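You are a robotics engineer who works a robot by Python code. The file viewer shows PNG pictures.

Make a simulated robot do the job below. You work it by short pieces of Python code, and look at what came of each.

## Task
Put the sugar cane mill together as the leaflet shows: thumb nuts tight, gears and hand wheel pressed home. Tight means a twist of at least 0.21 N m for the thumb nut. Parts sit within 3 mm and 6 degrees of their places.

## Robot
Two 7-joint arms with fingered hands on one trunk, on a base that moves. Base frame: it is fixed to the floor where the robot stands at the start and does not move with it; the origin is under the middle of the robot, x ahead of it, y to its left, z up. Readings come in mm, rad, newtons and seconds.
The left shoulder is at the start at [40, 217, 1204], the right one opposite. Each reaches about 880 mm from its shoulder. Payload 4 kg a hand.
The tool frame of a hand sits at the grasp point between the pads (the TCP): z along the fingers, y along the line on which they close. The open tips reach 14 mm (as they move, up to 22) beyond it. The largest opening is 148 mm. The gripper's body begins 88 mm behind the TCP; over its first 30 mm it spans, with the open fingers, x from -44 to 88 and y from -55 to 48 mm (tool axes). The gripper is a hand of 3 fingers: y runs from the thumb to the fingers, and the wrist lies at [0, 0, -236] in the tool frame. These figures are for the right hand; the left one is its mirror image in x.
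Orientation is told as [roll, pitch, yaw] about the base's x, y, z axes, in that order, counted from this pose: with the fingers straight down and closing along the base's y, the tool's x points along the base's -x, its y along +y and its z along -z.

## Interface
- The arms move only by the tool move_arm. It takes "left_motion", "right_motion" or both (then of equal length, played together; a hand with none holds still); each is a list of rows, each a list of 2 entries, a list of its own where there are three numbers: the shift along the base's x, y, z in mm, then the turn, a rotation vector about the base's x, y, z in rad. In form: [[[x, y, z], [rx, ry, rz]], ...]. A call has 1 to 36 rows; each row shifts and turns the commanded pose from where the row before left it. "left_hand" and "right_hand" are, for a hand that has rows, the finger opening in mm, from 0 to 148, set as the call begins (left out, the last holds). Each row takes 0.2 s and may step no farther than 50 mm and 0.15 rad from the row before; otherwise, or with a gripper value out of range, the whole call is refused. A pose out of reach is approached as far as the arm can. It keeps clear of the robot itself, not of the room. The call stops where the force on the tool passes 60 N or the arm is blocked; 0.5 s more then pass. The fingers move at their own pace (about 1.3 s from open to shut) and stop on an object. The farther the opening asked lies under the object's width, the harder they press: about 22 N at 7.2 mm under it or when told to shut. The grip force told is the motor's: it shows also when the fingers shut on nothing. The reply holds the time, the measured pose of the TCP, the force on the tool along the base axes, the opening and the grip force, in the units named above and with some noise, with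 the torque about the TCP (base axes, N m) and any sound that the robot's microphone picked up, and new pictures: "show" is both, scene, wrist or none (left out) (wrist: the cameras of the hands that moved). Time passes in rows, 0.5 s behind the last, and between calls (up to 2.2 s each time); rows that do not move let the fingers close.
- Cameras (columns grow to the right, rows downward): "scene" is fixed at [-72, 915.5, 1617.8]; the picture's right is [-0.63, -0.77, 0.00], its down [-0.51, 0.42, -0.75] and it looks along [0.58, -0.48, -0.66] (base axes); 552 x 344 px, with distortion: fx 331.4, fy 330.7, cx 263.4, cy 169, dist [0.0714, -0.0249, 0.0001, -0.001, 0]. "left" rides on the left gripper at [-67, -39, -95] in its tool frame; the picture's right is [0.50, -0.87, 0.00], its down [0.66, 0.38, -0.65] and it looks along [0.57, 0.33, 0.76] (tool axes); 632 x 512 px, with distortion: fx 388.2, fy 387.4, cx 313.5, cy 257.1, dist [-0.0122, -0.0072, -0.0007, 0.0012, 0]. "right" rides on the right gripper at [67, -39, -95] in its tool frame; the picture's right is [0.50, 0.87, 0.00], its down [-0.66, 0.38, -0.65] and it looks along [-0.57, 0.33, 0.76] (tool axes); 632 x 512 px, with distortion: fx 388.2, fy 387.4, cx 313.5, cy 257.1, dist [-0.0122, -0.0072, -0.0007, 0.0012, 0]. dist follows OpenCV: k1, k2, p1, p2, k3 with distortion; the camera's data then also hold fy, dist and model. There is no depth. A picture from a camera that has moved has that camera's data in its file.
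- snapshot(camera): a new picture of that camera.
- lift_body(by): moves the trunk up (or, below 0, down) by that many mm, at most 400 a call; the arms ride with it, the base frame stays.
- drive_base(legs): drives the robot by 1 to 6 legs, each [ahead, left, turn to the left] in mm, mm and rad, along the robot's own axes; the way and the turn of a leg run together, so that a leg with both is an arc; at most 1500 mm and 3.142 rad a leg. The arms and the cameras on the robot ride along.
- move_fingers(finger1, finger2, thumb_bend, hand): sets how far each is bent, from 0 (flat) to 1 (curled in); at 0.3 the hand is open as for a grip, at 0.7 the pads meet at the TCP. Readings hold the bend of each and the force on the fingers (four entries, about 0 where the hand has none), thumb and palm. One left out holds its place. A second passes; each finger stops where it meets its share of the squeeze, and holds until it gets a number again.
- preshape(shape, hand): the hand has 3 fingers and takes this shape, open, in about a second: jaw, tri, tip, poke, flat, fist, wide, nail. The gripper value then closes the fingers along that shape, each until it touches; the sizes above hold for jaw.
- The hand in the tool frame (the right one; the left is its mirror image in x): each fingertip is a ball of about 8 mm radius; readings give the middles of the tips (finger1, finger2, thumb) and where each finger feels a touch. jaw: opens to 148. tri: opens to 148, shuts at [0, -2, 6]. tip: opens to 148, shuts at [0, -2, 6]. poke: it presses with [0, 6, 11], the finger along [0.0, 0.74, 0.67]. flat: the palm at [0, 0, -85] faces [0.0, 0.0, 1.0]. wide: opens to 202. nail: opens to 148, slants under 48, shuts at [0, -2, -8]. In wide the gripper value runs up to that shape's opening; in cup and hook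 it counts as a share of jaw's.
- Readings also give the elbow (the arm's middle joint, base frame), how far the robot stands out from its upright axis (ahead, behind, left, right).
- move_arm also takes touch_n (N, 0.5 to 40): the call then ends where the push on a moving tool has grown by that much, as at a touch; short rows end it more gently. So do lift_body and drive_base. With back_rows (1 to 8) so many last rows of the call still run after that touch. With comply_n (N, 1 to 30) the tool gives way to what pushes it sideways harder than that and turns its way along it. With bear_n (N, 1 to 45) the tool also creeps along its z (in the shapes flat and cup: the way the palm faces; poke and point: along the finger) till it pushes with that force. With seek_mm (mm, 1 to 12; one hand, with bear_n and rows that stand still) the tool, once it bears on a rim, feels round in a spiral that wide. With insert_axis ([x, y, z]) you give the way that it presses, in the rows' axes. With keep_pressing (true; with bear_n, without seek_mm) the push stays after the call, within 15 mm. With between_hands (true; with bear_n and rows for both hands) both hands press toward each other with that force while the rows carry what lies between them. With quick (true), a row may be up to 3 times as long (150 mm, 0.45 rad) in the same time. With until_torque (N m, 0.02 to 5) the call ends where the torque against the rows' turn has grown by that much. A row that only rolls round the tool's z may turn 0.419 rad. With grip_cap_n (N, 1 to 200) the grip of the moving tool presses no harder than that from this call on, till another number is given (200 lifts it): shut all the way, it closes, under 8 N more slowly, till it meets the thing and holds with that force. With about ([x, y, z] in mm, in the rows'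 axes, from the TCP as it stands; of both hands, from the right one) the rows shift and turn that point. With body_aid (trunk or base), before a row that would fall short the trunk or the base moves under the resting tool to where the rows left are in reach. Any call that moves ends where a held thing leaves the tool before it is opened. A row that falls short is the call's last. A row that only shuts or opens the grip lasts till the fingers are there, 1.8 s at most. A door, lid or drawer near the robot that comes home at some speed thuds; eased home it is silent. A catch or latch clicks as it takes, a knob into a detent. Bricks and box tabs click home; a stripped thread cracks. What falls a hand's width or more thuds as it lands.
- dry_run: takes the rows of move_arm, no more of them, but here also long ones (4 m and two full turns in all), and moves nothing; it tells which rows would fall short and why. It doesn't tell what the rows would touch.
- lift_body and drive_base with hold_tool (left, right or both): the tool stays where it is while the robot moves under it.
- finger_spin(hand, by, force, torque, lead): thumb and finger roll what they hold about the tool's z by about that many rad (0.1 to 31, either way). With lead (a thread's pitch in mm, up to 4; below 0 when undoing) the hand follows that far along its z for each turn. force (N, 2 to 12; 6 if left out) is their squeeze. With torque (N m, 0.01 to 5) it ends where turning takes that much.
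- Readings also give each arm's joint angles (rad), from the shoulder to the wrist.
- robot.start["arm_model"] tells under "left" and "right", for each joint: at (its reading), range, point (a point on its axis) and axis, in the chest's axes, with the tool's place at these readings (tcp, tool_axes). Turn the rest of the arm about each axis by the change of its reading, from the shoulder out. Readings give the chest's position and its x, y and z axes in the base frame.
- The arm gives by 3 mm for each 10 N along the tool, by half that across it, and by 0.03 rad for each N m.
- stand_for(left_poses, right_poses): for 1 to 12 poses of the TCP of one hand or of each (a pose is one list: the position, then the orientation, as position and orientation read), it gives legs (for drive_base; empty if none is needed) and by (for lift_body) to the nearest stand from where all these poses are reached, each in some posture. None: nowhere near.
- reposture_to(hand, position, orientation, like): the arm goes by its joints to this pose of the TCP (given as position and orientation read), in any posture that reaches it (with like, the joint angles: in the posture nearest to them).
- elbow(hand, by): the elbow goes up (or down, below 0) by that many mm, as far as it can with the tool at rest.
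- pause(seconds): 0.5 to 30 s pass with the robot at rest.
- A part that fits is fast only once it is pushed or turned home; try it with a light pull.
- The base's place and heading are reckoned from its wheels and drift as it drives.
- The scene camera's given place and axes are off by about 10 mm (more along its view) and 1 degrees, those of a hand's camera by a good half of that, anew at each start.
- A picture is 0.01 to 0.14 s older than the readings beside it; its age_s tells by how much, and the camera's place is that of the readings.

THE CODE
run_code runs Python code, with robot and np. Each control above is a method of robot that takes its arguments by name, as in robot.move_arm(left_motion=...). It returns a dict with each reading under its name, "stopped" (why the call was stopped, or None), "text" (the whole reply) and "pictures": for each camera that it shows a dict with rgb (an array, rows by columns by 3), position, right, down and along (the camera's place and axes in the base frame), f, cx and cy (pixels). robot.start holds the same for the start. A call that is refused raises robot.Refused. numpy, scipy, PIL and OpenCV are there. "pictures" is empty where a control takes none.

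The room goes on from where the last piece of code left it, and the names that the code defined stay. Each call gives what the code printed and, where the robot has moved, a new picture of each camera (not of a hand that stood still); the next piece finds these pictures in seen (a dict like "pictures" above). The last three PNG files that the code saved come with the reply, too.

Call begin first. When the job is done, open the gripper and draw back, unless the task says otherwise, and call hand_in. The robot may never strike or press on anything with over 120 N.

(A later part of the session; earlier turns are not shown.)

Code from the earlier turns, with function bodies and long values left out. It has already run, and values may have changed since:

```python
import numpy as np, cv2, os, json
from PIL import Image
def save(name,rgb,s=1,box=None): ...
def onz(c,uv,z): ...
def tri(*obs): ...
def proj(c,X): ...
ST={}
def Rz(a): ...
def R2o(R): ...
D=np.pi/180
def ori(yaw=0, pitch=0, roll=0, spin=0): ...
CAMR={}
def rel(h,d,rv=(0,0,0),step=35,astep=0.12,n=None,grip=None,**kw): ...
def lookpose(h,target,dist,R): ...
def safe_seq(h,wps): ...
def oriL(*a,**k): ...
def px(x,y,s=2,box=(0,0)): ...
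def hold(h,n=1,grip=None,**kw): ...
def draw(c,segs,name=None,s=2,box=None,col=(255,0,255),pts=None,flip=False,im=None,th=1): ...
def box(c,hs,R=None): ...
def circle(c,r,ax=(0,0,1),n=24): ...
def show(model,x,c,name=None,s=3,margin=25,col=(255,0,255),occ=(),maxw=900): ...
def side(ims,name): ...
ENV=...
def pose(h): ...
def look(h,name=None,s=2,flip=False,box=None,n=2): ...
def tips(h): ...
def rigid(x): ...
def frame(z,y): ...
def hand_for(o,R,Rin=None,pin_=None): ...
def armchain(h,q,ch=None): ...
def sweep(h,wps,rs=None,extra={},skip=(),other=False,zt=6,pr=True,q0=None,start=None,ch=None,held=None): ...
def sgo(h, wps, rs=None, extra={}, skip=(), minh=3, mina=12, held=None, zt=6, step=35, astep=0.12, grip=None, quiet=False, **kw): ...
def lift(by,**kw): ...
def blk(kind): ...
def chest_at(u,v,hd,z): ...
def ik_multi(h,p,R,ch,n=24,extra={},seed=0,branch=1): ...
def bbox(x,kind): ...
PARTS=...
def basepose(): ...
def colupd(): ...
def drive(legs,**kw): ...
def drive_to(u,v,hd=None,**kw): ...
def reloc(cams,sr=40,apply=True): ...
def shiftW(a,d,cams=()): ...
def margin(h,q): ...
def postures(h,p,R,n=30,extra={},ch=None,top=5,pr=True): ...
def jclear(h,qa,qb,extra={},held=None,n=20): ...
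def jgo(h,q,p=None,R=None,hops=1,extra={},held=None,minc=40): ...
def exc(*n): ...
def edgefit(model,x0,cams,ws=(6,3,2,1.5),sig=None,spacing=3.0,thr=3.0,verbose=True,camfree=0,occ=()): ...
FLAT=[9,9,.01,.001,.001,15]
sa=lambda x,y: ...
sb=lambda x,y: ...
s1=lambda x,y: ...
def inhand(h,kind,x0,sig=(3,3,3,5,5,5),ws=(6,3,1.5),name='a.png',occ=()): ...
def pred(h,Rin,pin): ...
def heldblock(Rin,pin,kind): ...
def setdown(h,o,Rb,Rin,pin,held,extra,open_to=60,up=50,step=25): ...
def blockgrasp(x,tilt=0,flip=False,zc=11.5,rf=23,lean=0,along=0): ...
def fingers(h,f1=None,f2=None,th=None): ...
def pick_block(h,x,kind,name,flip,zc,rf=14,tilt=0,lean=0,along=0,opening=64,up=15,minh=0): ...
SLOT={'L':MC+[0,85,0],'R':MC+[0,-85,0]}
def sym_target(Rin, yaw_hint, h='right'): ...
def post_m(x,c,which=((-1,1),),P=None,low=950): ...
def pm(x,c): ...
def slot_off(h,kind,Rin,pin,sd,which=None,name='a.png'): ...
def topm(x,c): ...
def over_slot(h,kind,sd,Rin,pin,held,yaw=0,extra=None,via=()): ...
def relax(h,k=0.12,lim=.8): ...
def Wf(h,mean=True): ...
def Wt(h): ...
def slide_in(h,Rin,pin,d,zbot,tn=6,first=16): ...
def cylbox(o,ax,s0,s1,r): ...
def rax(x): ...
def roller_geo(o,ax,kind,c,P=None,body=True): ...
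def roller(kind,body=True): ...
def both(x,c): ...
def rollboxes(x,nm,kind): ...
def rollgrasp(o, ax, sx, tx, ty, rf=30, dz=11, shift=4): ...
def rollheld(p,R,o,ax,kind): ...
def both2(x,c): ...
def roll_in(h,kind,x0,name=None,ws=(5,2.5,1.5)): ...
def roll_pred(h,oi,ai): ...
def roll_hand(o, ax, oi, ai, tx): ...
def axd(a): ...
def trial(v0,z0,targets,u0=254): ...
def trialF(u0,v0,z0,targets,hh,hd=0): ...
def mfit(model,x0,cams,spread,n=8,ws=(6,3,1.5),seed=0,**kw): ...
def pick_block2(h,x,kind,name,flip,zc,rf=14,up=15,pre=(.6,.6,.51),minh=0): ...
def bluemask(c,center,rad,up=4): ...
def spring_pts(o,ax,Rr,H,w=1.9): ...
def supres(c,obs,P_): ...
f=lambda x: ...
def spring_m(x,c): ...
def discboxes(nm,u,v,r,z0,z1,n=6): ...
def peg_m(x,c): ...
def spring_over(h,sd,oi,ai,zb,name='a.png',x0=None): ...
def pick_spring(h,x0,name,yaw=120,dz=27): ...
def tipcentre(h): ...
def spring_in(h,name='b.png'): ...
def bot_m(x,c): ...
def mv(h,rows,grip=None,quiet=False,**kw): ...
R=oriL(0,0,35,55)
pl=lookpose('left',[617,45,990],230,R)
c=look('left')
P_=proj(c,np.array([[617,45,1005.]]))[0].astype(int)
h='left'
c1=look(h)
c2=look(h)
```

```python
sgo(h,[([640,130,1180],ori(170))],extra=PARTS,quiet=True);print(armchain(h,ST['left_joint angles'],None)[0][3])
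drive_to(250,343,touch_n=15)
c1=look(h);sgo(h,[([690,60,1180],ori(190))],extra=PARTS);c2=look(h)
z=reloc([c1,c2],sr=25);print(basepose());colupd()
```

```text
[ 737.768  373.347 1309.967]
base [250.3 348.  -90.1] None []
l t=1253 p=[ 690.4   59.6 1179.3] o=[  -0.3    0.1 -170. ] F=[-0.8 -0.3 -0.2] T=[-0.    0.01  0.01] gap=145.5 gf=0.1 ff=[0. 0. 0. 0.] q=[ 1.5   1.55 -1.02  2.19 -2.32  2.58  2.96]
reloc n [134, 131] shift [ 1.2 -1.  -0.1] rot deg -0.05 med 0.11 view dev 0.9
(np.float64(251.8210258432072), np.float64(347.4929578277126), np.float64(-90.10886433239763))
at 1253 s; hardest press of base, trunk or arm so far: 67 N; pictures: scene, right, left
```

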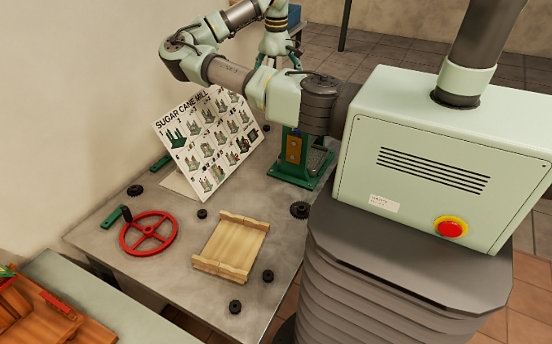

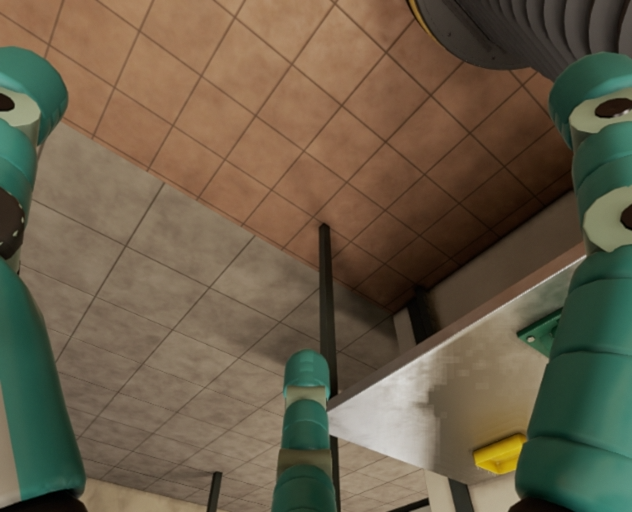

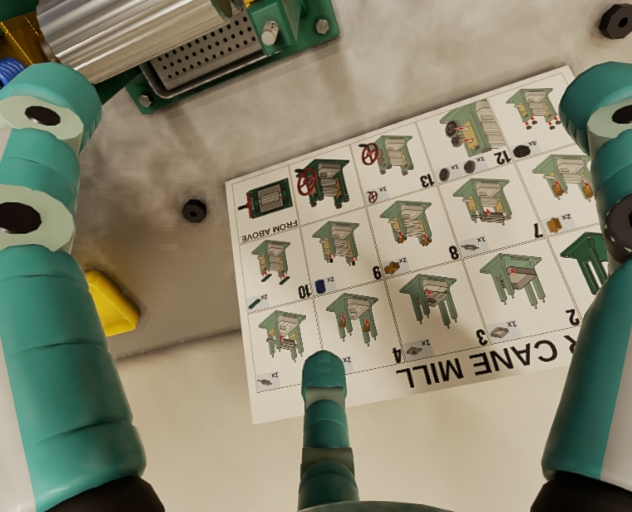

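```python
for k in('leaf','stand','prop','prop2','wall'): print(k,ENV[k][0].round(),ENV[k][1].round(),ENV[k][2][:,0].round(2))
w=[([760,200,1180],ori(170)),([860,400,1160],ori(160)),([980,430,990],ori(150))]
sweep(h,w,extra=PARTS,rs=(60,60,60));print(sweep.q,safe_seq(h,w))
sgo(h,w,extra=PARTS,grip=120,rs=(65,65,65));cf1=look(h,'a.png')
```

```text
leaf [894.  95. 953.] [  2. 211. 150.] [ 0.87  0.   -0.5 ]
stand [915.  95. 823.] [ 95. 210.   2.] [1. 0. 0.]
prop [935.  94. 900.] [  8. 128. 100.] [0.87 0.   0.5 ]
prop2 [930.  94. 850.] [ 50. 128.  30.] [1. 0. 0.]
wall [1212.    0. 1200.] [ 100. 2000. 1000.] [1. 0. 0.]
  hand (104.8, 'stud11', 'f1', 0.13) arm (155.2, 'house', 8)  
  hand (100.9, 'leaf', 'f2', 0.95) arm (16.9, 'house', 8)  
  hand (44.7, 'leaf', 'f2', 0.52) arm (16.9, 'house', 8)  
[ 1.878  2.426 -1.652  1.408 -2.499  2.032  0.918] every row is in reach
l t=1263 p=[980.4 430.3 989.9] o=[  0.1  -0.1 150.1] F=[-0.3  0.1 -0.2] T=[-0.04  0.02 -0.02] gap=118.3 gf=0.0 ff=[0.  0.1 0.  0. ] q=[ 1.83  2.43 -1.65  1.41 -2.43  2.    0.94]
  arm clear (58.5, 'house', 8)
at 1263 s; hardest press of base, trunk or arm so far: 67 N; pictures: scene, left, a.png
```

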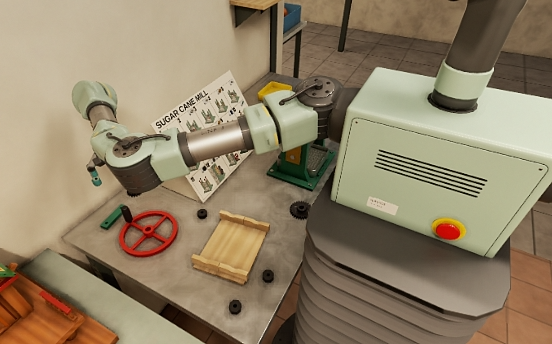

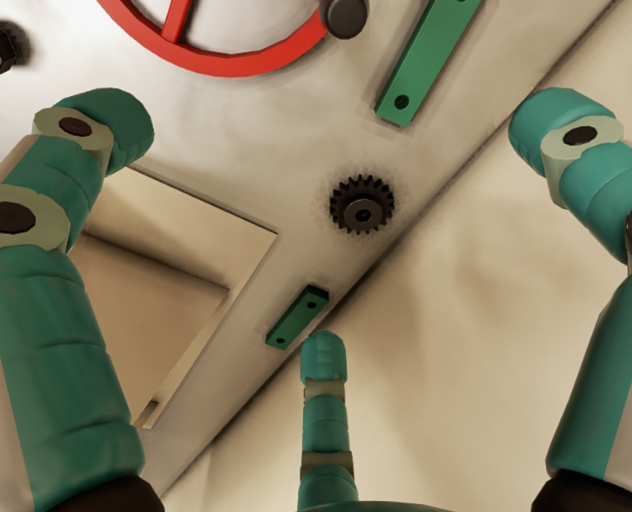

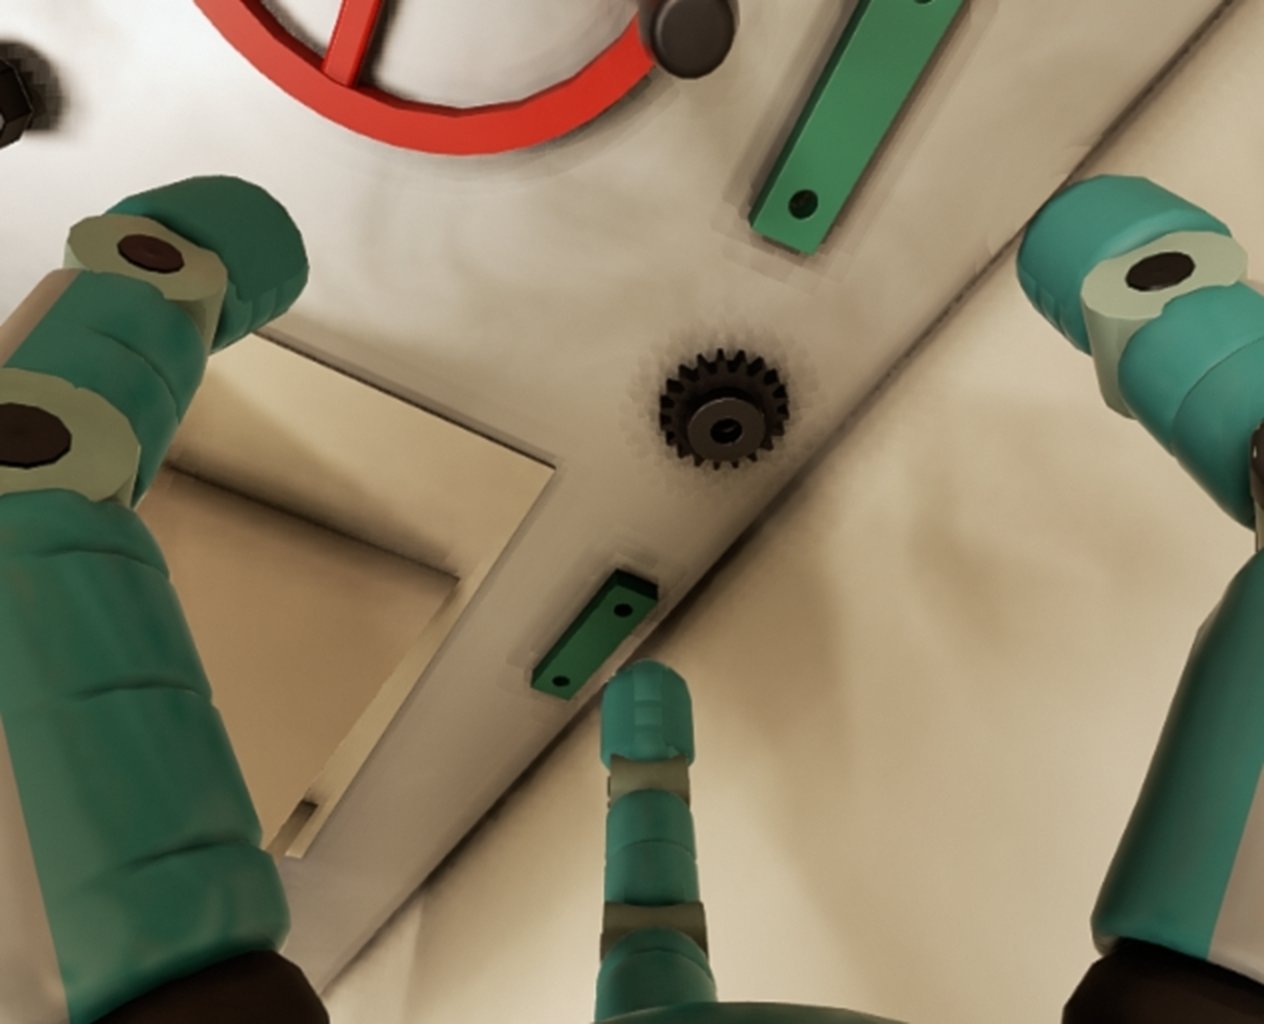

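```python
BP=dict(L=45.,W=10.,H=12.,hs=33.,rh=4.5)
def bar_geo(o,R,P=None):
    P=P or BP;f=lambda a,b,z:o+R@[a,b,z];L,W,H=P['L'],P['W'],P['H'];sg=[]
    for z in(0,H):
        q=[f(-L,-W,z),f(L,-W,z),f(L,W,z),f(-L,W,z)];sg+=[[q[i],q[(i+1)%4]] for i in range(4)]
    sg+=[[f(a*L,b*W,0),f(a*L,b*W,H)] for a in(-1,1) for b in(-1,1)]
    for a in(-1,1): sg+=circle(f(a*P['hs'],0,H),P['rh'],R[:,2],n=14)
    return sg,[box(f(0,0,H/2),[L-.15,W-.15,H/2-.15],R)]
def bar_m(x,c): return bar_geo(*rigid(x))
sgo(h,[([1005,450,930],ori(200))],extra=PARTS);cf2=look(h,'a.png')
ks=list(BP)
def bars(x,c):
    P=dict(zip(ks,x[6:]));a=bar_geo(*rigid([x[0],x[1],821,0,0,x[2]]),P);b=bar_geo(*rigid([x[3],x[4],821,0,0,x[5]]),P);return a[0]+b[0],a[1]+b[1]
print(onz(cf1,px(803,204),833),onz(cf1,px(623,609),833),onz(cf1,px(561,681),833),onz(cf1,px(727,431),843))
xb=edgefit(bars,[1022,481,99.5,1078.5,219,94]+[BP[k] for k in ks],[cf1,cf2],ws=(10,5,2.5,1.5),sig=[4,4,3,4,4,3,3,2,3,1,1],spacing=1.5,thr=2,camfree=.7)
draw(cf1,bars(xb,cf1)[0],'b.png',s=3,box=(220,0,520,370));draw(cf2,bars(xb,cf2)[0],'a.png',s=2);
```

```text
l t=1266 p=[1004.9  449.8  930.3] o=[  -0.2    0.4 -160.2] F=[ 0.5 -0.   0.3] T=[ 0.   -0.01  0.05] gap=118.3 gf=0.1 ff=[0.  0.  0.1 0. ] q=[ 1.92  2.39 -1.78  1.21 -2.4   1.83  1.76]
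  arm clear (49.0, 'wall', 22)
[1031.487  447.369  833.   ] [1077.953  249.744  833.   ] [1077.7  183.6  833. ] [1056.654  366.705  843.   ]
fit [1025.65  480.34   97.57 1076.48  216.24   89.76   46.83   11.9    10.96   32.99    4.54] n/med px [(259, 0.13), (94, 0.2)]
cam shifts [[-1.6, 0.3, -0.5], [1.5, -0.2, 0.5]]
at 1265 s; hardest press of base, trunk or arm so far: 67 N; pictures: scene, left, b.png, a.png
```

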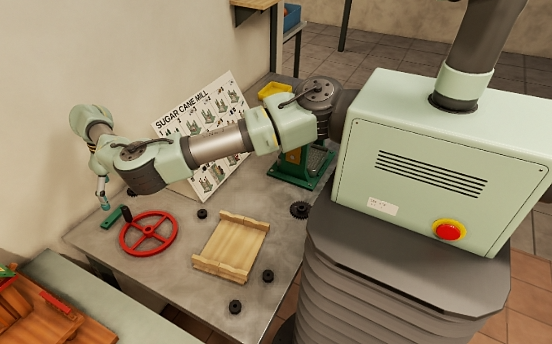

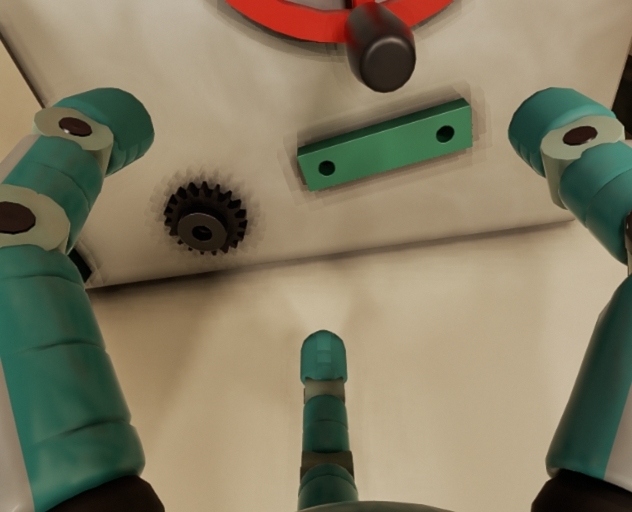

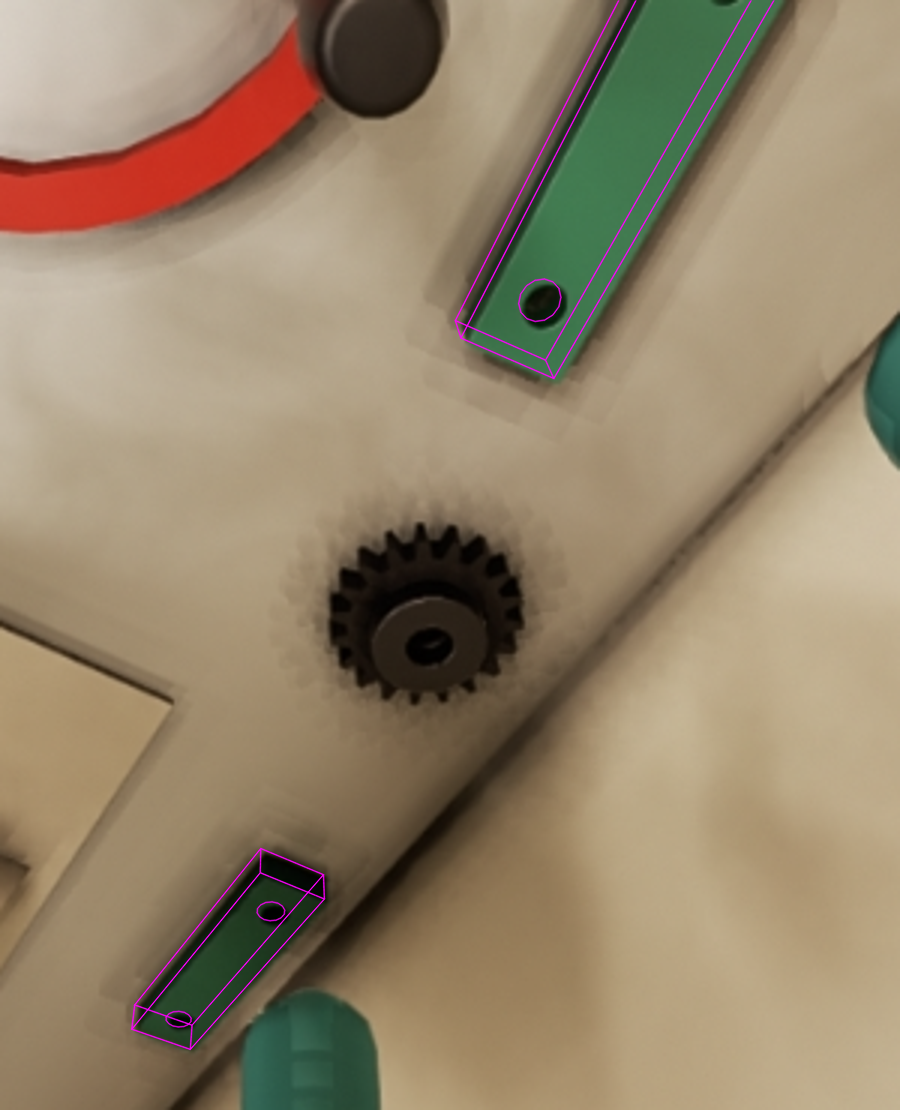

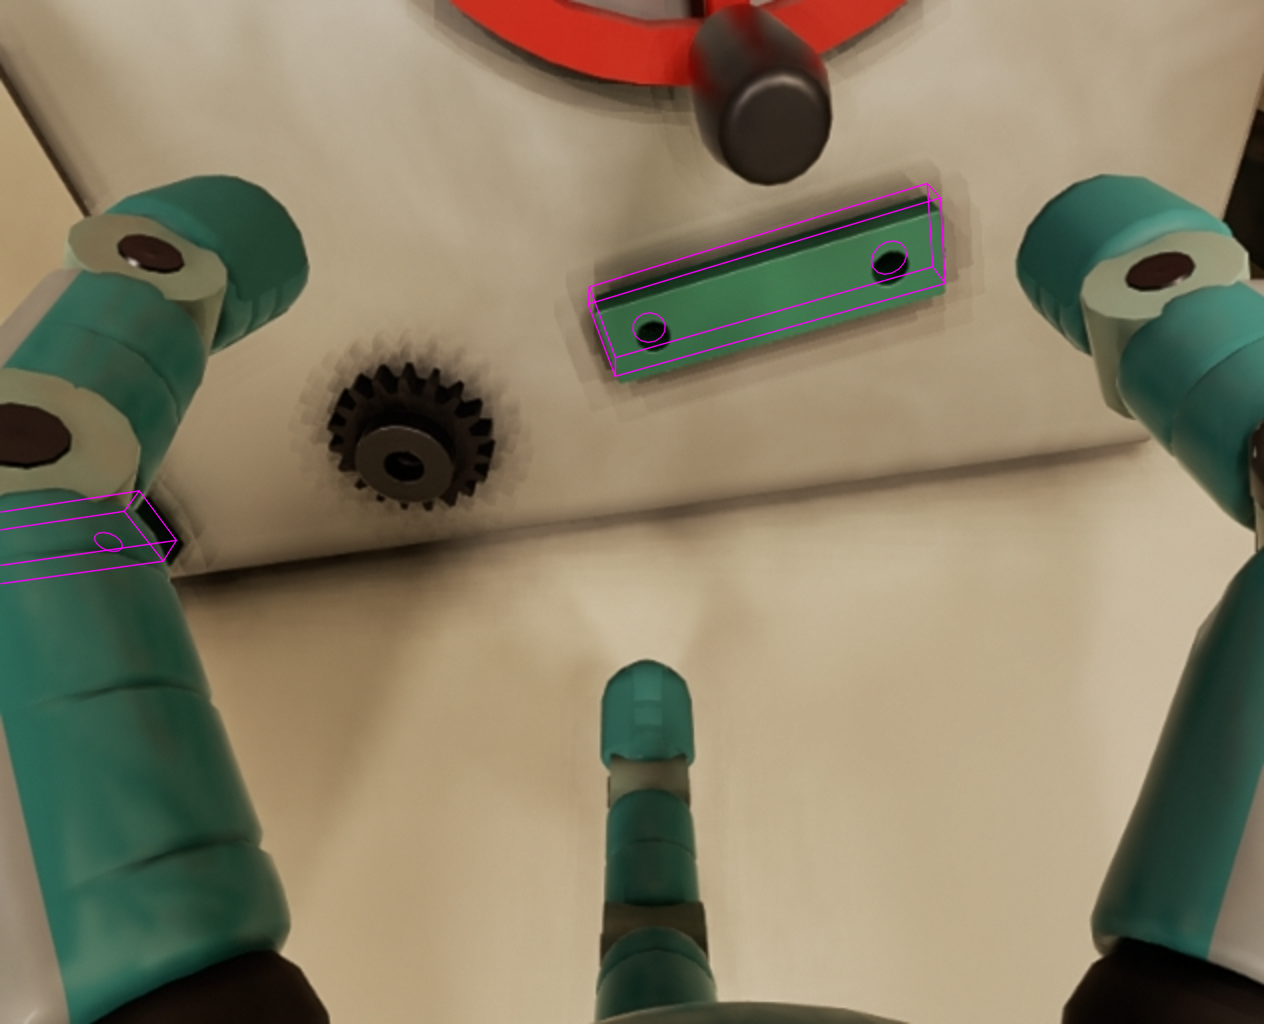

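```python
BP.update(L=47,W=12,H=11,rh=4.5)
for c in(cf1,cf2):
    x=mfit(bar_m,[1027,480.3,821,0,0,97.5],[c],[2,1,0,0,0,1],n=4,ws=(5,2.5,1.5),sig=FLAT,spacing=1.5,thr=2)
BAR1=x.copy();im=show(bar_m,x,c,s=4,maxw=900)
def barP(x,c): return bar_geo(*rigid([x[0],x[1],821,0,0,x[2]]),dict(zip(ks,x[3:])))
xx=edgefit(barP,[*x[[0,1,5]]]+[BP[k] for k in ks],[cf2],ws=(3,1.5),sig=[2,2,2,2,1,2,1,1],spacing=1,thr=2)
Image.fromarray(im).save('a.png')
print([onz(cf2,px(*q),821).round(1) for q in[(250,572),(600,522),(1100,446)]],[onz(cf1,px(*q),821).round(1) for q in[(1100,135),(900,360),(680,605),(450,865)]])
BAR2=edgefit(bar_m,[1077.5,216.5,821,0,0,90],[cf1],ws=(4,2,1.5),sig=FLAT,spacing=1.5,thr=2)
print(tri((cf1,px(727,431)),(cf2,px(403,464))))
```

```text
238 [1027.47  480.09  821.      0.      0.     97.58] [(95, 0.15)]
  235 [1027.46  480.09  821.      0.      0.     97.59] [(94, 0.15)]
  124 [1029.39  480.28  821.      0.      0.     94.32] [(92, 0.49)]
  263 [1028.6   481.05  821.      0.      0.     97.47] [(155, 0.34)]
  260 [1028.6   481.04  821.      0.      0.     97.46] [(156, 0.35)]
  258 [1028.6   481.05  821.      0.      0.     97.47] [(155, 0.35)]
fit [1028.53  480.99   97.45   46.6    11.81   11.02   32.75    4.6 ] n/med px [(211, 0.15)]
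[array([1109. ,  281.8,  821. ]), array([1108.3,  417.9,  821. ]), array([1105.5,  588.9,  821. ])] [array([1104.9,  511.4,  821. ]), array([1106.3,  416.9,  821. ]), array([1108. ,  255.5,  821. ]), array([1114.1,  -74.5,  821. ])]
fit [1078.33  215.41  821.      0.      0.     89.73] n/med px [(171, 0.15)]
(array([1057.249,  366.568,  841.13 ]), array([0.747, 0.747]))
at 1265 s; hardest press of base, trunk or arm so far: 67 N; pictures: a.png
```

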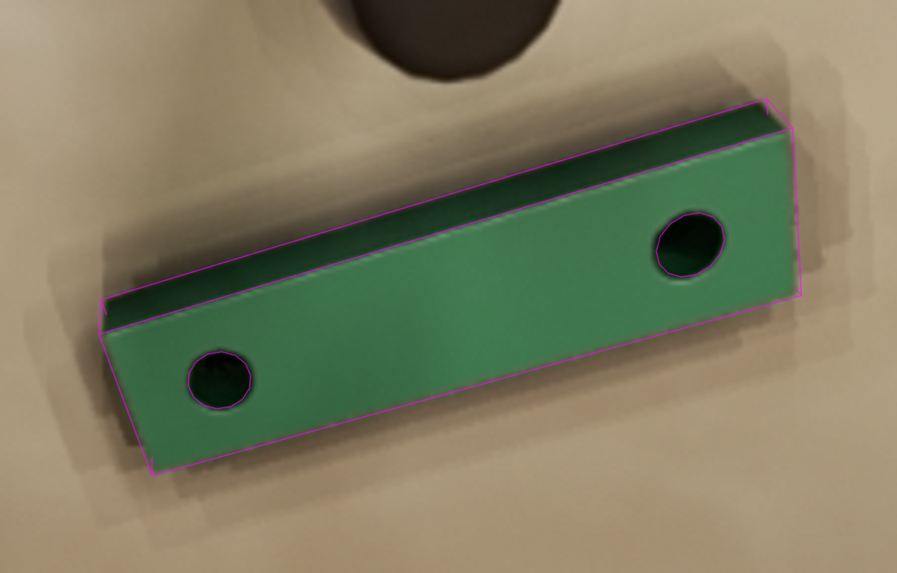

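```python
BP.update(L=46.9,W=11.9,H=11.3,rh=4.6,hs=33)
PARTS['bar1']=box([1028.5,481,827],[47,12,6],Rz(97.5*D));PARTS['bar2']=box([1078.3,215.4,827],[47,12,6],Rz(89.7*D));PARTS.update(discboxes('gearS',1057,366.6,26,821,843,4))
def bargrasp(x,flip=False,zc=8.3,along=0,yc=-12.9):
    o,Rb=rigid(x);y=Rb[:,1]*(-1 if flip else 1);Rg=frame(-Rb[:,2],y);return o+Rb@[along,0,zc]-Rg[:,1]*yc-Rg[:,2]*6,Rg
pg,Rg=bargrasp(BAR1);print(pg,R2o(Rg)/D)
w=[([1000,470,940],ori(150)),(pg+[0,0,90],Rg),(pg,Rg)]
sweep(h,w,rs=(26,26,41),extra=exc('bar1'));print(sweep.q,safe_seq(h,w))
w2=w+[(pg+[0,0,120],Rg),([900,430,1000],ori(80)),([780,330,1100],ori(50)),([700,130,1120],ori(10)),([617,-112,1120],ori(0)),([617,-112,1049],ori(0)),([617,-112,1120],ori(0)),([617,58,1120],ori(0)),([617,58,1049],ori(0))]
sweep(h,w2,rs=(8,8,31),extra=exc('bar1'));print(sweep.q,safe_seq(h,w2))
```

```text
[1015.807  479.373  835.3  ] [ 0.     0.    97.469]
  hand (22.1, 'whandle', 'th', 0.0) arm (46.6, 'wall', 22)  
  hand (20.9, 'whandle', 'f1', 0.64) arm (34.4, 'wall', 22)  
  hand (-0.2, 'table', 'f1', 1.0) arm (34.2, 'wall', 22)  
[ 2.031  2.302 -2.131  0.834 -2.082  1.446 -0.081] every row is in reach
  hand (24.1, 'whandle', 'th', 0.0) arm (46.6, 'wall', 22)  
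  hand (29.8, 'whandle', 'f1', 0.27) arm (34.4, 'wall', 22)  
  hand (-0.2, 'table', 'th', 1.0) arm (34.2, 'wall', 22)  
  hand (-0.2, 'table', 'th', 0.0) arm (34.2, 'wall', 22)  
  hand (31.6, 'wall', 'th', 0.0) arm (16.5, 'house', 8)  
  hand (71.6, 'leaf', 'th', 0.39) arm (17.3, 'house', 8)  
  hand (81.3, 'stud11', 'th', 1.0) arm (241.2, 'leaf', 22)  ikerr 116
  hand (45.9, 'stud11', 'f2', 0.4) arm (189.3, 'leaf', 22)  
  hand (3.9, 'sprR', 'f1', 1.0) arm (164.7, 'stud-1-1', 22)  
  hand (3.9, 'sprR', 'f1', 0.0) arm (164.7, 'stud-1-1', 22)  
  hand (49.7, 'stud-11', 'f2', 0.88) arm (235.1, 'stud-11', 22)  
  hand (3.6, 'sprL', 'f1', 1.0) arm (164.8, 'stud-11', 22)  
[-0.454  2.565 -0.284  2.43   1.881 -0.42  -2.222] left hand would fall short: row 6, 7, 8, 9, 10, 11, 12 (row 6: joint 2 at its end (1 is at the shoulder); short by 43.0 mm and 0.122 rad; another posture of the arm reaches the last pose; with body_aid the robot looks for a place from which the rows are in reach)
at 1265 s; hardest press of base, trunk or arm so far: 67 N; pictures: scene
```

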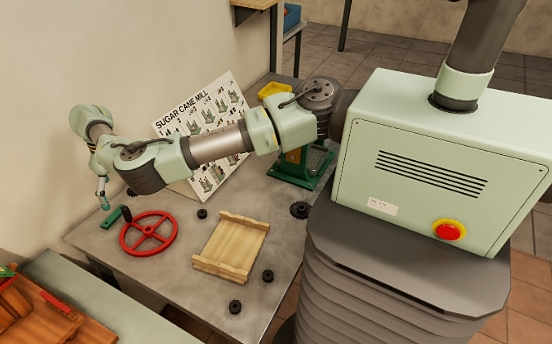

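```python
ARC=[([960,420,1130],ori(85)),([890,310,1150],ori(65)),([800,150,1150],ori(35)),([700,-30,1130],ori(10))]
w2=w+[(pg+[0,0,120],Rg)]+ARC+[([617,-112,1120],ori(0)),([617,-112,1049],ori(0)),([617,-112,1120],ori(0)),([617,58,1120],ori(0)),([617,58,1049],ori(0))]
for k in range(4,len(w2)+1):
    a=sweep(h,w2[:k],rs=(8,8,31),extra=exc('bar1'),pr=False);print(k,a,sweep.q.round(2))
print(safe_seq(h,w2))
```

```text
4 (-0.2, 34.2, 1000000000.0) [ 1.68  2.34 -1.86  1.09 -2.03  1.62 -0.02]
5 (-0.2, 34.2, 1000000000.0) [ 1.27  2.46 -1.42  1.51 -1.93  1.87 -0.05]
6 (-0.2, 34.2, 1000000000.0) [ 1.21  2.4  -1.25  1.87 -1.91  1.9   0.03]
7 (-0.2, 34.2, 1000000000.0) [ 1.08  2.05 -0.96  2.09 -1.94  1.96  0.08]
8 (-0.2, 34.2, 1000000000.0) [ 1.08  1.31 -0.69  1.94 -2.65  2.65 -0.35]
9 (-0.2, 34.2, 1000000000.0) [ 1.28  1.   -0.9   1.8  -2.78  2.69 -0.41]
10 (-0.2, 34.2, 1000000000.0) [ 1.03  0.98 -0.78  1.82 -2.8   2.54 -0.33]
11 (-0.2, 34.2, 1000000000.0) [ 1.28  1.   -0.9   1.8  -2.78  2.69 -0.42]
12 (-0.2, 34.2, 1000000000.0) [ 0.82  1.29 -0.37  2.4  -2.52  2.73 -0.14]
13 (-0.2, 34.2, 1000000000.0) [ 0.42  1.25 -0.21  2.43 -2.59  2.52 -0.04]
every row is in reach
at 1265 s; hardest press of base, trunk or arm so far: 67 N; pictures: scene
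```

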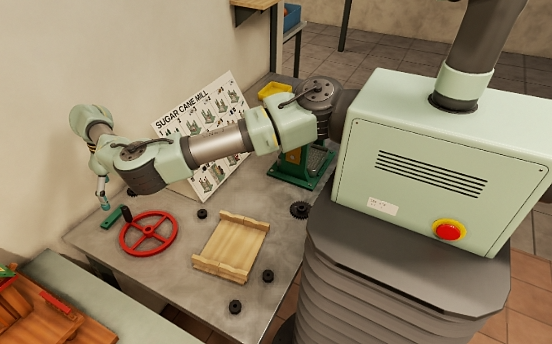

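```python
def pick_bar(h,x,name,flip=False,up=20,hh=40):
    pg,Rg=bargrasp(x,flip);fingers(h,.6,.6,.52)
    sgo(h,[(pg+[0,0,hh],Rg)],extra=PARTS,quiet=True,step=20);hold(h,1,quiet=True)
    c=look(h);x=mfit(bar_m,x,[c],[2,2,0,0,0,1],n=4,ws=(6,3,1.5),sig=[4,4,.7,.01,.01,3],spacing=1.5,thr=2);im=show(bar_m,x,c,s=3,maxw=600)
    pg,Rg=bargrasp(x,flip)
    r=sgo(h,[(pg+[0,0,20],Rg),(pg+[0,0,4],Rg)],extra=exc(name),minh=0,step=6,touch_n=4,quiet=True)
    r=rel(h,[0,0,-7],step=1,touch_n=2.5);rel(h,[0,0,.5],n=1,quiet=True)
    hold(h,1,0,quiet=True,grip_cap_n=200);hold(h,4,quiet=True)
    rel(h,[0,0,up],step=4,quiet=True);hold(h,3);tips(h)
    c=look(h);p,R=c['tcp'];o,Rb=rigid(x);ty=ST[h+'_touch'][2][1] if ST.get(h+'_touch') and ST[h+'_touch'][2] else -26
    x2=mfit(bar_m,np.r_[p+R@[0,ty+12,14.5],x[3:]],[c],[1,1,1,2,1,1],n=8,ws=(6,3,1.5),sig=(3,3,3,5,5,5),spacing=1.5,thr=2)
    side([im,show(bar_m,x2,c,s=3,maxw=600)],'a.png');PARTS.pop(name,None);o,Rb=rigid(x2);return R.T@Rb,R.T@(o-p)
def heldbar(Rin,pin): return np.array([[*(pin+Rin@[a,b,6]),6] for a in(-41,-20,0,20,41) for b in(-6,6)])
sgo(h,w[:2],extra=PARTS,grip=60,quiet=True)
Rin,pin_=pick_bar(h,BAR1,'bar1');print(pin_)
```

```text
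tips r [27.3 26.1 41. ] z [4.8 5.7 5.3] bend [0.6, 0.6, 0.52] {}
  360 [1028.13  480.56  820.29    0.      0.     97.44] [(169, 0.22)]
  352 [1028.13  480.56  820.29    0.      0.     97.45] [(169, 0.23)]
  203 [1031.09  482.67  821.98    0.      0.     98.02] [(124, 0.36)]
l t=1277 p=[1015.   478.7  834.8] o=[ 0.3  0.2 97.5] F=[0.2 0.7 0.4] T=[0.04 0.01 0.03] gap=44.1 gf=0.6 ff=[0.7 0.1 0.1 0. ] q=[ 2.02  2.31 -2.13  0.85 -2.06  1.44 -0.08]
  STOPPED: stopped in row 7 (left hand): the force on the tool changed by as much as was asked; the commanded pose now li
l t=1283 p=[1014.9  478.8  855.1] o=[ 0.3  0.2 97.5] F=[ 0.9  0.5 -1.4] T=[-0.02 -0.    0.03] gap=24.1 gf=22.4 ff=[ 0.   0.1 21.1  0. ] q=[ 1.94  2.32 -2.09  0.91 -2.05  1.46 -0.05]
  tips r [ 8.5  6.  29.1] z [4.1 4.5 5.7] bend [0.71, 0.71, 0.58] {'left_touch': [None, None, [0.1, -24.9, 6.4]]}
  302 [1026.36  482.09  840.73    2.1    -0.19   95.74] [(139, 0.21)]
  298 [1026.67  482.11  840.74    2.24   -0.2    95.33] [(143, 0.23)]
  261 [1026.41  482.02  840.62    3.66   -0.07   95.32] [(146, 0.31)]
[ -1.648 -11.972  14.463]
at 1283 s; hardest press of base, trunk or arm so far: 67 N; pictures: scene, left, a.png
```

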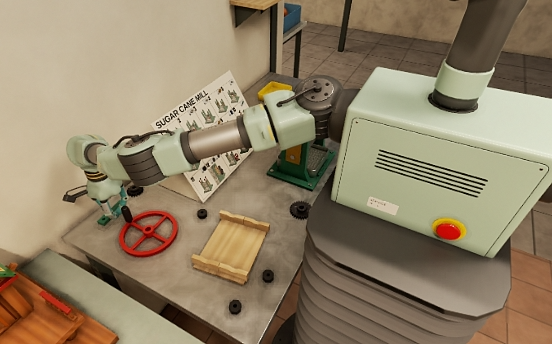

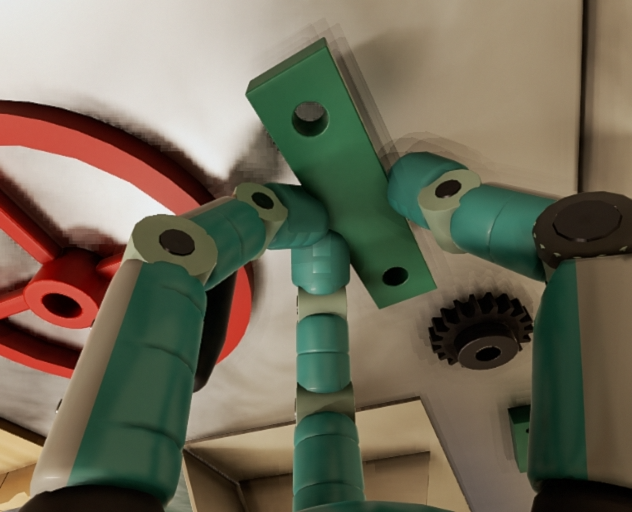

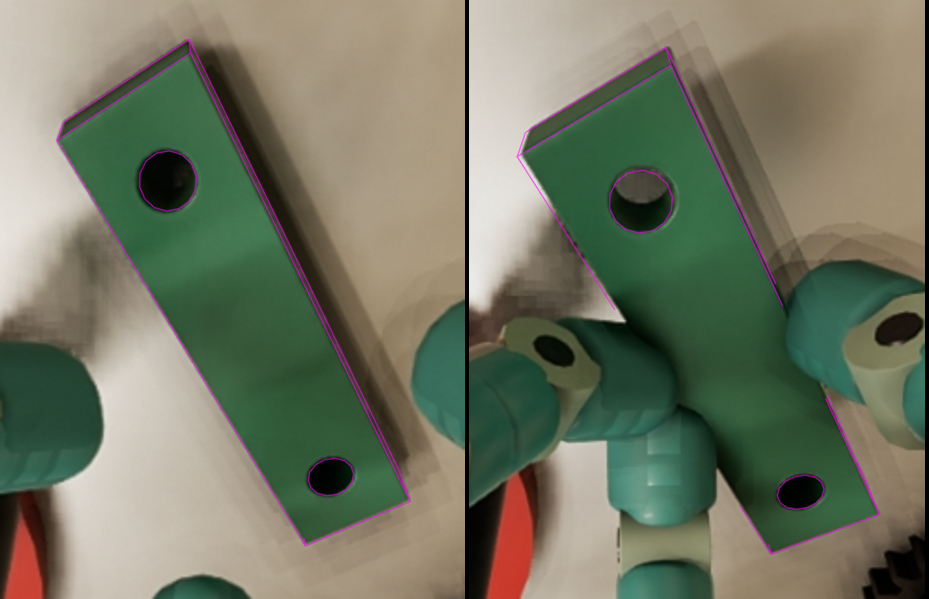

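```python
held=heldbar(Rin,pin_);p,R=pose(h)
sgo(h,[(p+[0,0,100],R)],extra=PARTS,held=held,step=15,quiet=True)
sgo(h,ARC[:2],extra=PARTS,held=held,step=25,quiet=True)
lift(45,hold_tool='left');colupd()
sgo(h,ARC[2:]+[([617,-112,1110],ori(0))],extra=PARTS,held=held,step=25);hold(h,2,quiet=True)
def bar_geo(o,R,P=None):
    P=P or BP;f=lambda a,b,z:o+R@[a,b,z];L,W,H=P['L'],P['W'],P['H'];sg=[]
    for z in(0,H):
        q=[f(-L,-W,z),f(L,-W,z),f(L,W,z),f(-L,W,z)];sg+=[[q[i],q[(i+1)%4]] for i in range(4)]
    sg+=[[f(a*L,b*W,0),f(a*L,b*W,H)] for a in(-1,1) for b in(-1,1)]
    for a in(-1,1): sg+=circle(f(a*P['hs'],0,H),P['rh'],R[:,2],n=14)
    return sg,[box(f(0,0,H/2),[L-.15,W-.15,H/2-.15],R)]
c=look(h);x=mfit(bar_m,pred(h,Rin,pin_),[c],[.7,.7,.7,4,1,1],n=10,ws=(4,2,1.5),sig=(3,3,3,8,5,5),spacing=1.2,thr=2)
show(bar_m,x,c,'a.png',s=4,maxw=1100);
```

```text
chest [ 251.  343. 1327.] [-499.0, 7.0] None
l t=1298 p=[ 616.4 -112.7 1109.8] o=[-0.2  0.2  0.2] F=[ 0.   0.5 -1.9] T=[ 0.01 -0.04  0.  ] gap=24.3 gf=22.1 ff=[ 0.1  0.1 20.6  0. ] q=[ 1.24  1.07 -1.05  1.86 -2.5   2.3  -0.1 ]
  344 [ 618.45 -124.18 1094.76    3.74    0.71   -1.64] [(155, 0.2)]
  310 [ 618.17 -124.36 1094.13    3.8     1.29   -1.97] [(158, 0.26)]
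  300 [ 616.04 -124.33 1092.86    2.07    0.17   -1.94] [(135, 0.2)]
at 1299 s; hardest press of base, trunk or arm so far: 67 N; pictures: scene, right, left, a.png
```

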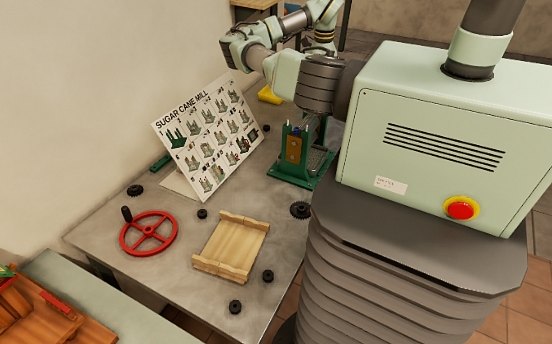

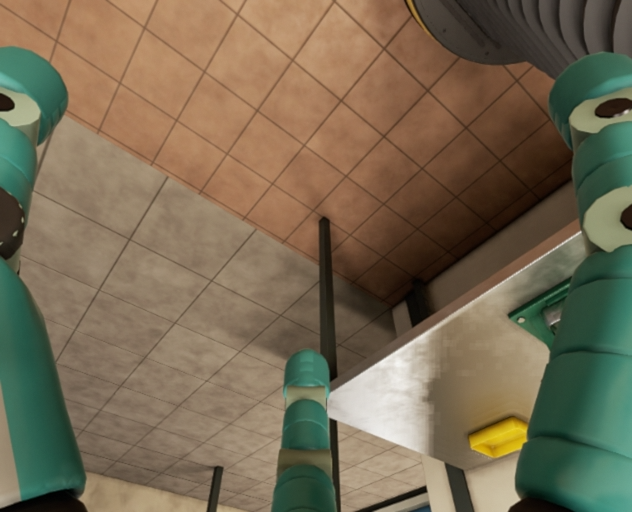

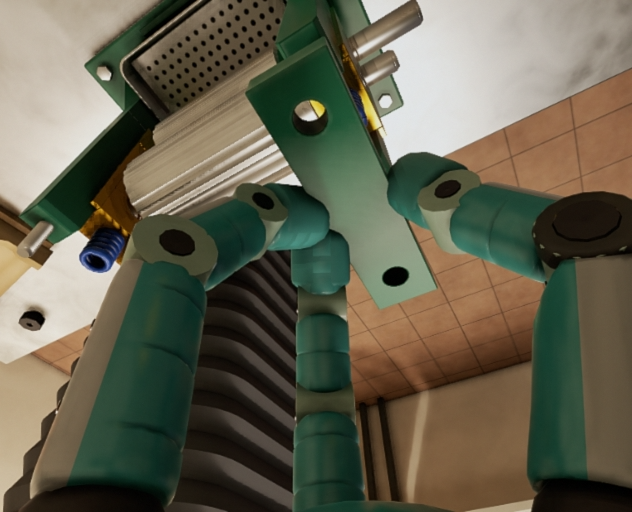

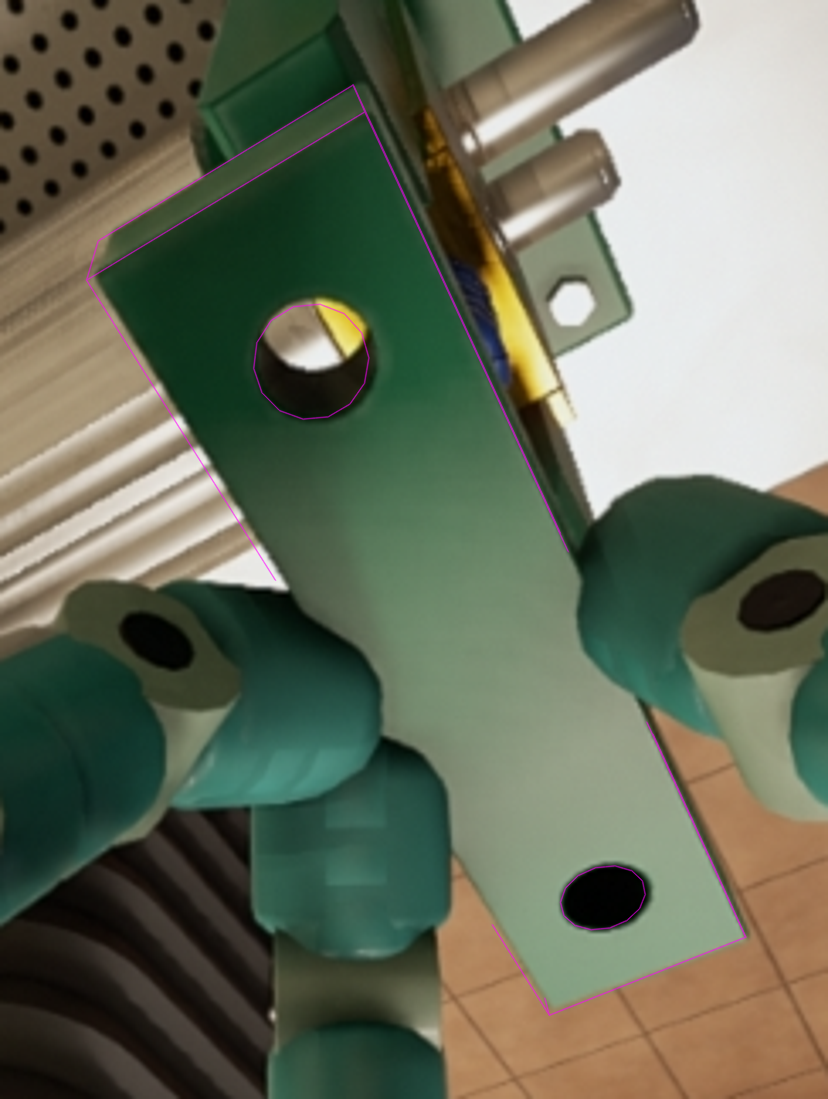

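```python
def bar_geo(o,R,P=None,c=None):
    P=P or BP;f=lambda a,b,z:o+R@[a,b,z];L,W,H=P['L'],P['W'],P['H'];sg=[]
    for z in(0,H):
        q=[f(-L,-W,z),f(L,-W,z),f(L,W,z),f(-L,W,z)];sg+=[[q[i],q[(i+1)%4]] for i in range(4)]
    sg+=[[f(a*L,b*W,0),f(a*L,b*W,H)] for a in(-1,1) for b in(-1,1)]
    for a in(-1,1): sg+=circle(f(a*P['hs'],0,H),P['rh'],R[:,2],n=16)
    if c is not None:
        cp=R.T@(c['position']-o);a=np.sign(cp[0]);cb=np.array([a*P['hs'],0,0.]);dd=(cb-cp)[:2];th=np.arctan2(dd[1],dd[0]);t=th+np.linspace(-.8,.8,6)
        pts=[cb+P['rh']*np.array([np.cos(k),np.sin(k),0]) for k in t];pts=[q+(cp-q)*(H+.01)/cp[2] for q in pts]
        sg+=[[f(*pts[i]),f(*pts[i+1])] for i in range(5)]
    return sg,[box(f(0,0,H/2),[L-.15,W-.15,H/2-.15],R)]
def bar_m(x,c): return bar_geo(*rigid(x),c=c)
x0=x.copy();x0[1]-=.8;x0[3]=0
x=mfit(bar_m,x0,[c],[.6,.6,.7,3,1,.7],n=14,ws=(3,2,1.5),sig=(3,3,3,8,5,5),spacing=1.,thr=2)
show(bar_m,x,c,'a.png',s=4,maxw=1100);
```

```text
392 [ 618.37 -125.16 1094.61    1.5     0.81   -1.7 ] [(188, 0.23)]
  389 [ 618.28 -124.87 1094.39    0.67    1.01   -1.47] [(183, 0.22)]
  386 [ 618.37 -125.17 1094.61    1.4     0.81   -1.78] [(189, 0.24)]
at 1299 s; hardest press of base, trunk or arm so far: 67 N; pictures: a.png
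```

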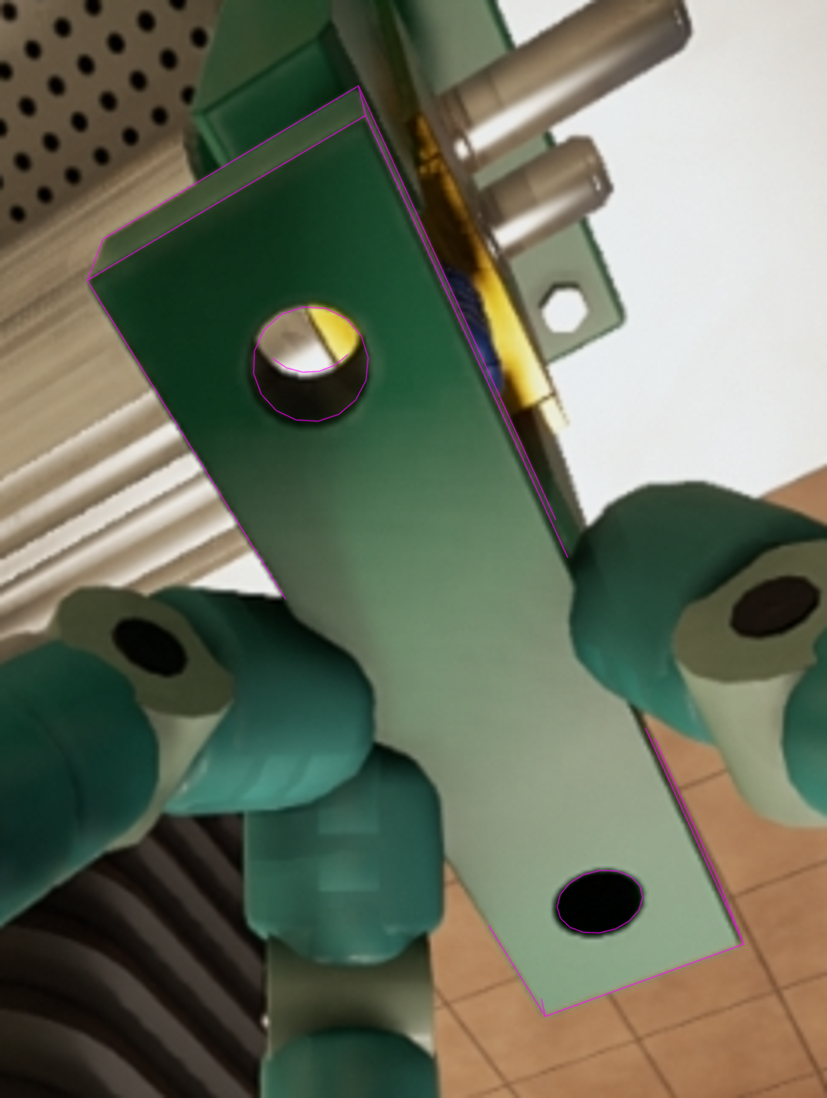

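```python
p,R=c['tcp'];o,Rb=rigid(x);Rin,pin_=R.T@Rb,R.T@(o-p);held=heldbar(Rin,pin_)
def bar_aside(h,sd,Rin,pin,held,dv=32,x0=(617,-40,0,0)):
    b=1 if sd=='L' else -1;Rb=sym_target(Rin,0)
    pf,Rf=hand_for(np.array([617.4,SLOT[sd][1]+dv,1067.]),Rb,Rin,pin)
    sgo(h,[(pf+[0,0,20],Rf),(pf,Rf)],held=held,step=10,minh=1,quiet=True);hold(h,3,quiet=True)
    c=look(h);x=edgefit(bar_m,pred(h,Rin,pin),[c],ws=(2,1.5),sig=(1,1,1,1,1,1),spacing=1.,thr=2)
    m=lambda x,c:post_m(x,c,((-1,b),(1,b)))
    xp=mfit(m,x0,[c],[1.5,1.5,0,0],n=4,ws=(6,3,1.5),sig=[3,3,2,.7],spacing=.8,thr=1.5,occ=bar_m(x,c)[1])
    draw(c,bar_m(x,c)[0]+m(xp,c)[0],'a.png',s=3,box=(220,0,560,360))
    cs=np.array([xp[0],xp[1],0])+Rz(xp[3]*D)@[0,85*b,0];d=cs[:2]-x[:2];dy=(xp[3]-x[5]+90)%180-90
    print('offset',d.round(2),'dyaw %.2f'%dy,'roll/pitch',x[3:5].round(1),'over stud %.1f'%(x[2]-1060-xp[2]));return d,dy,x,xp
d,dy,x,xp=bar_aside(h,'R',Rin,pin_,held)
```

```text
fit [ 617.56  -92.56 1067.5     0.91    0.23   -0.33] n/med px [(190, 0.25)]
  364 [615.46 -40.19  -2.76   0.02] [(222, 0.36)]
  362 [615.47 -40.14  -2.33  -0.06] [(221, 0.36)]
  345 [615.33 -40.2   -2.42   0.04] [(221, 0.39)]
offset [ -2.07 -32.63] dyaw 0.35 roll/pitch [0.9 0.2] over stud 10.3
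at 1302 s; hardest press of base, trunk or arm so far: 67 N; pictures: scene, left, a.png
```

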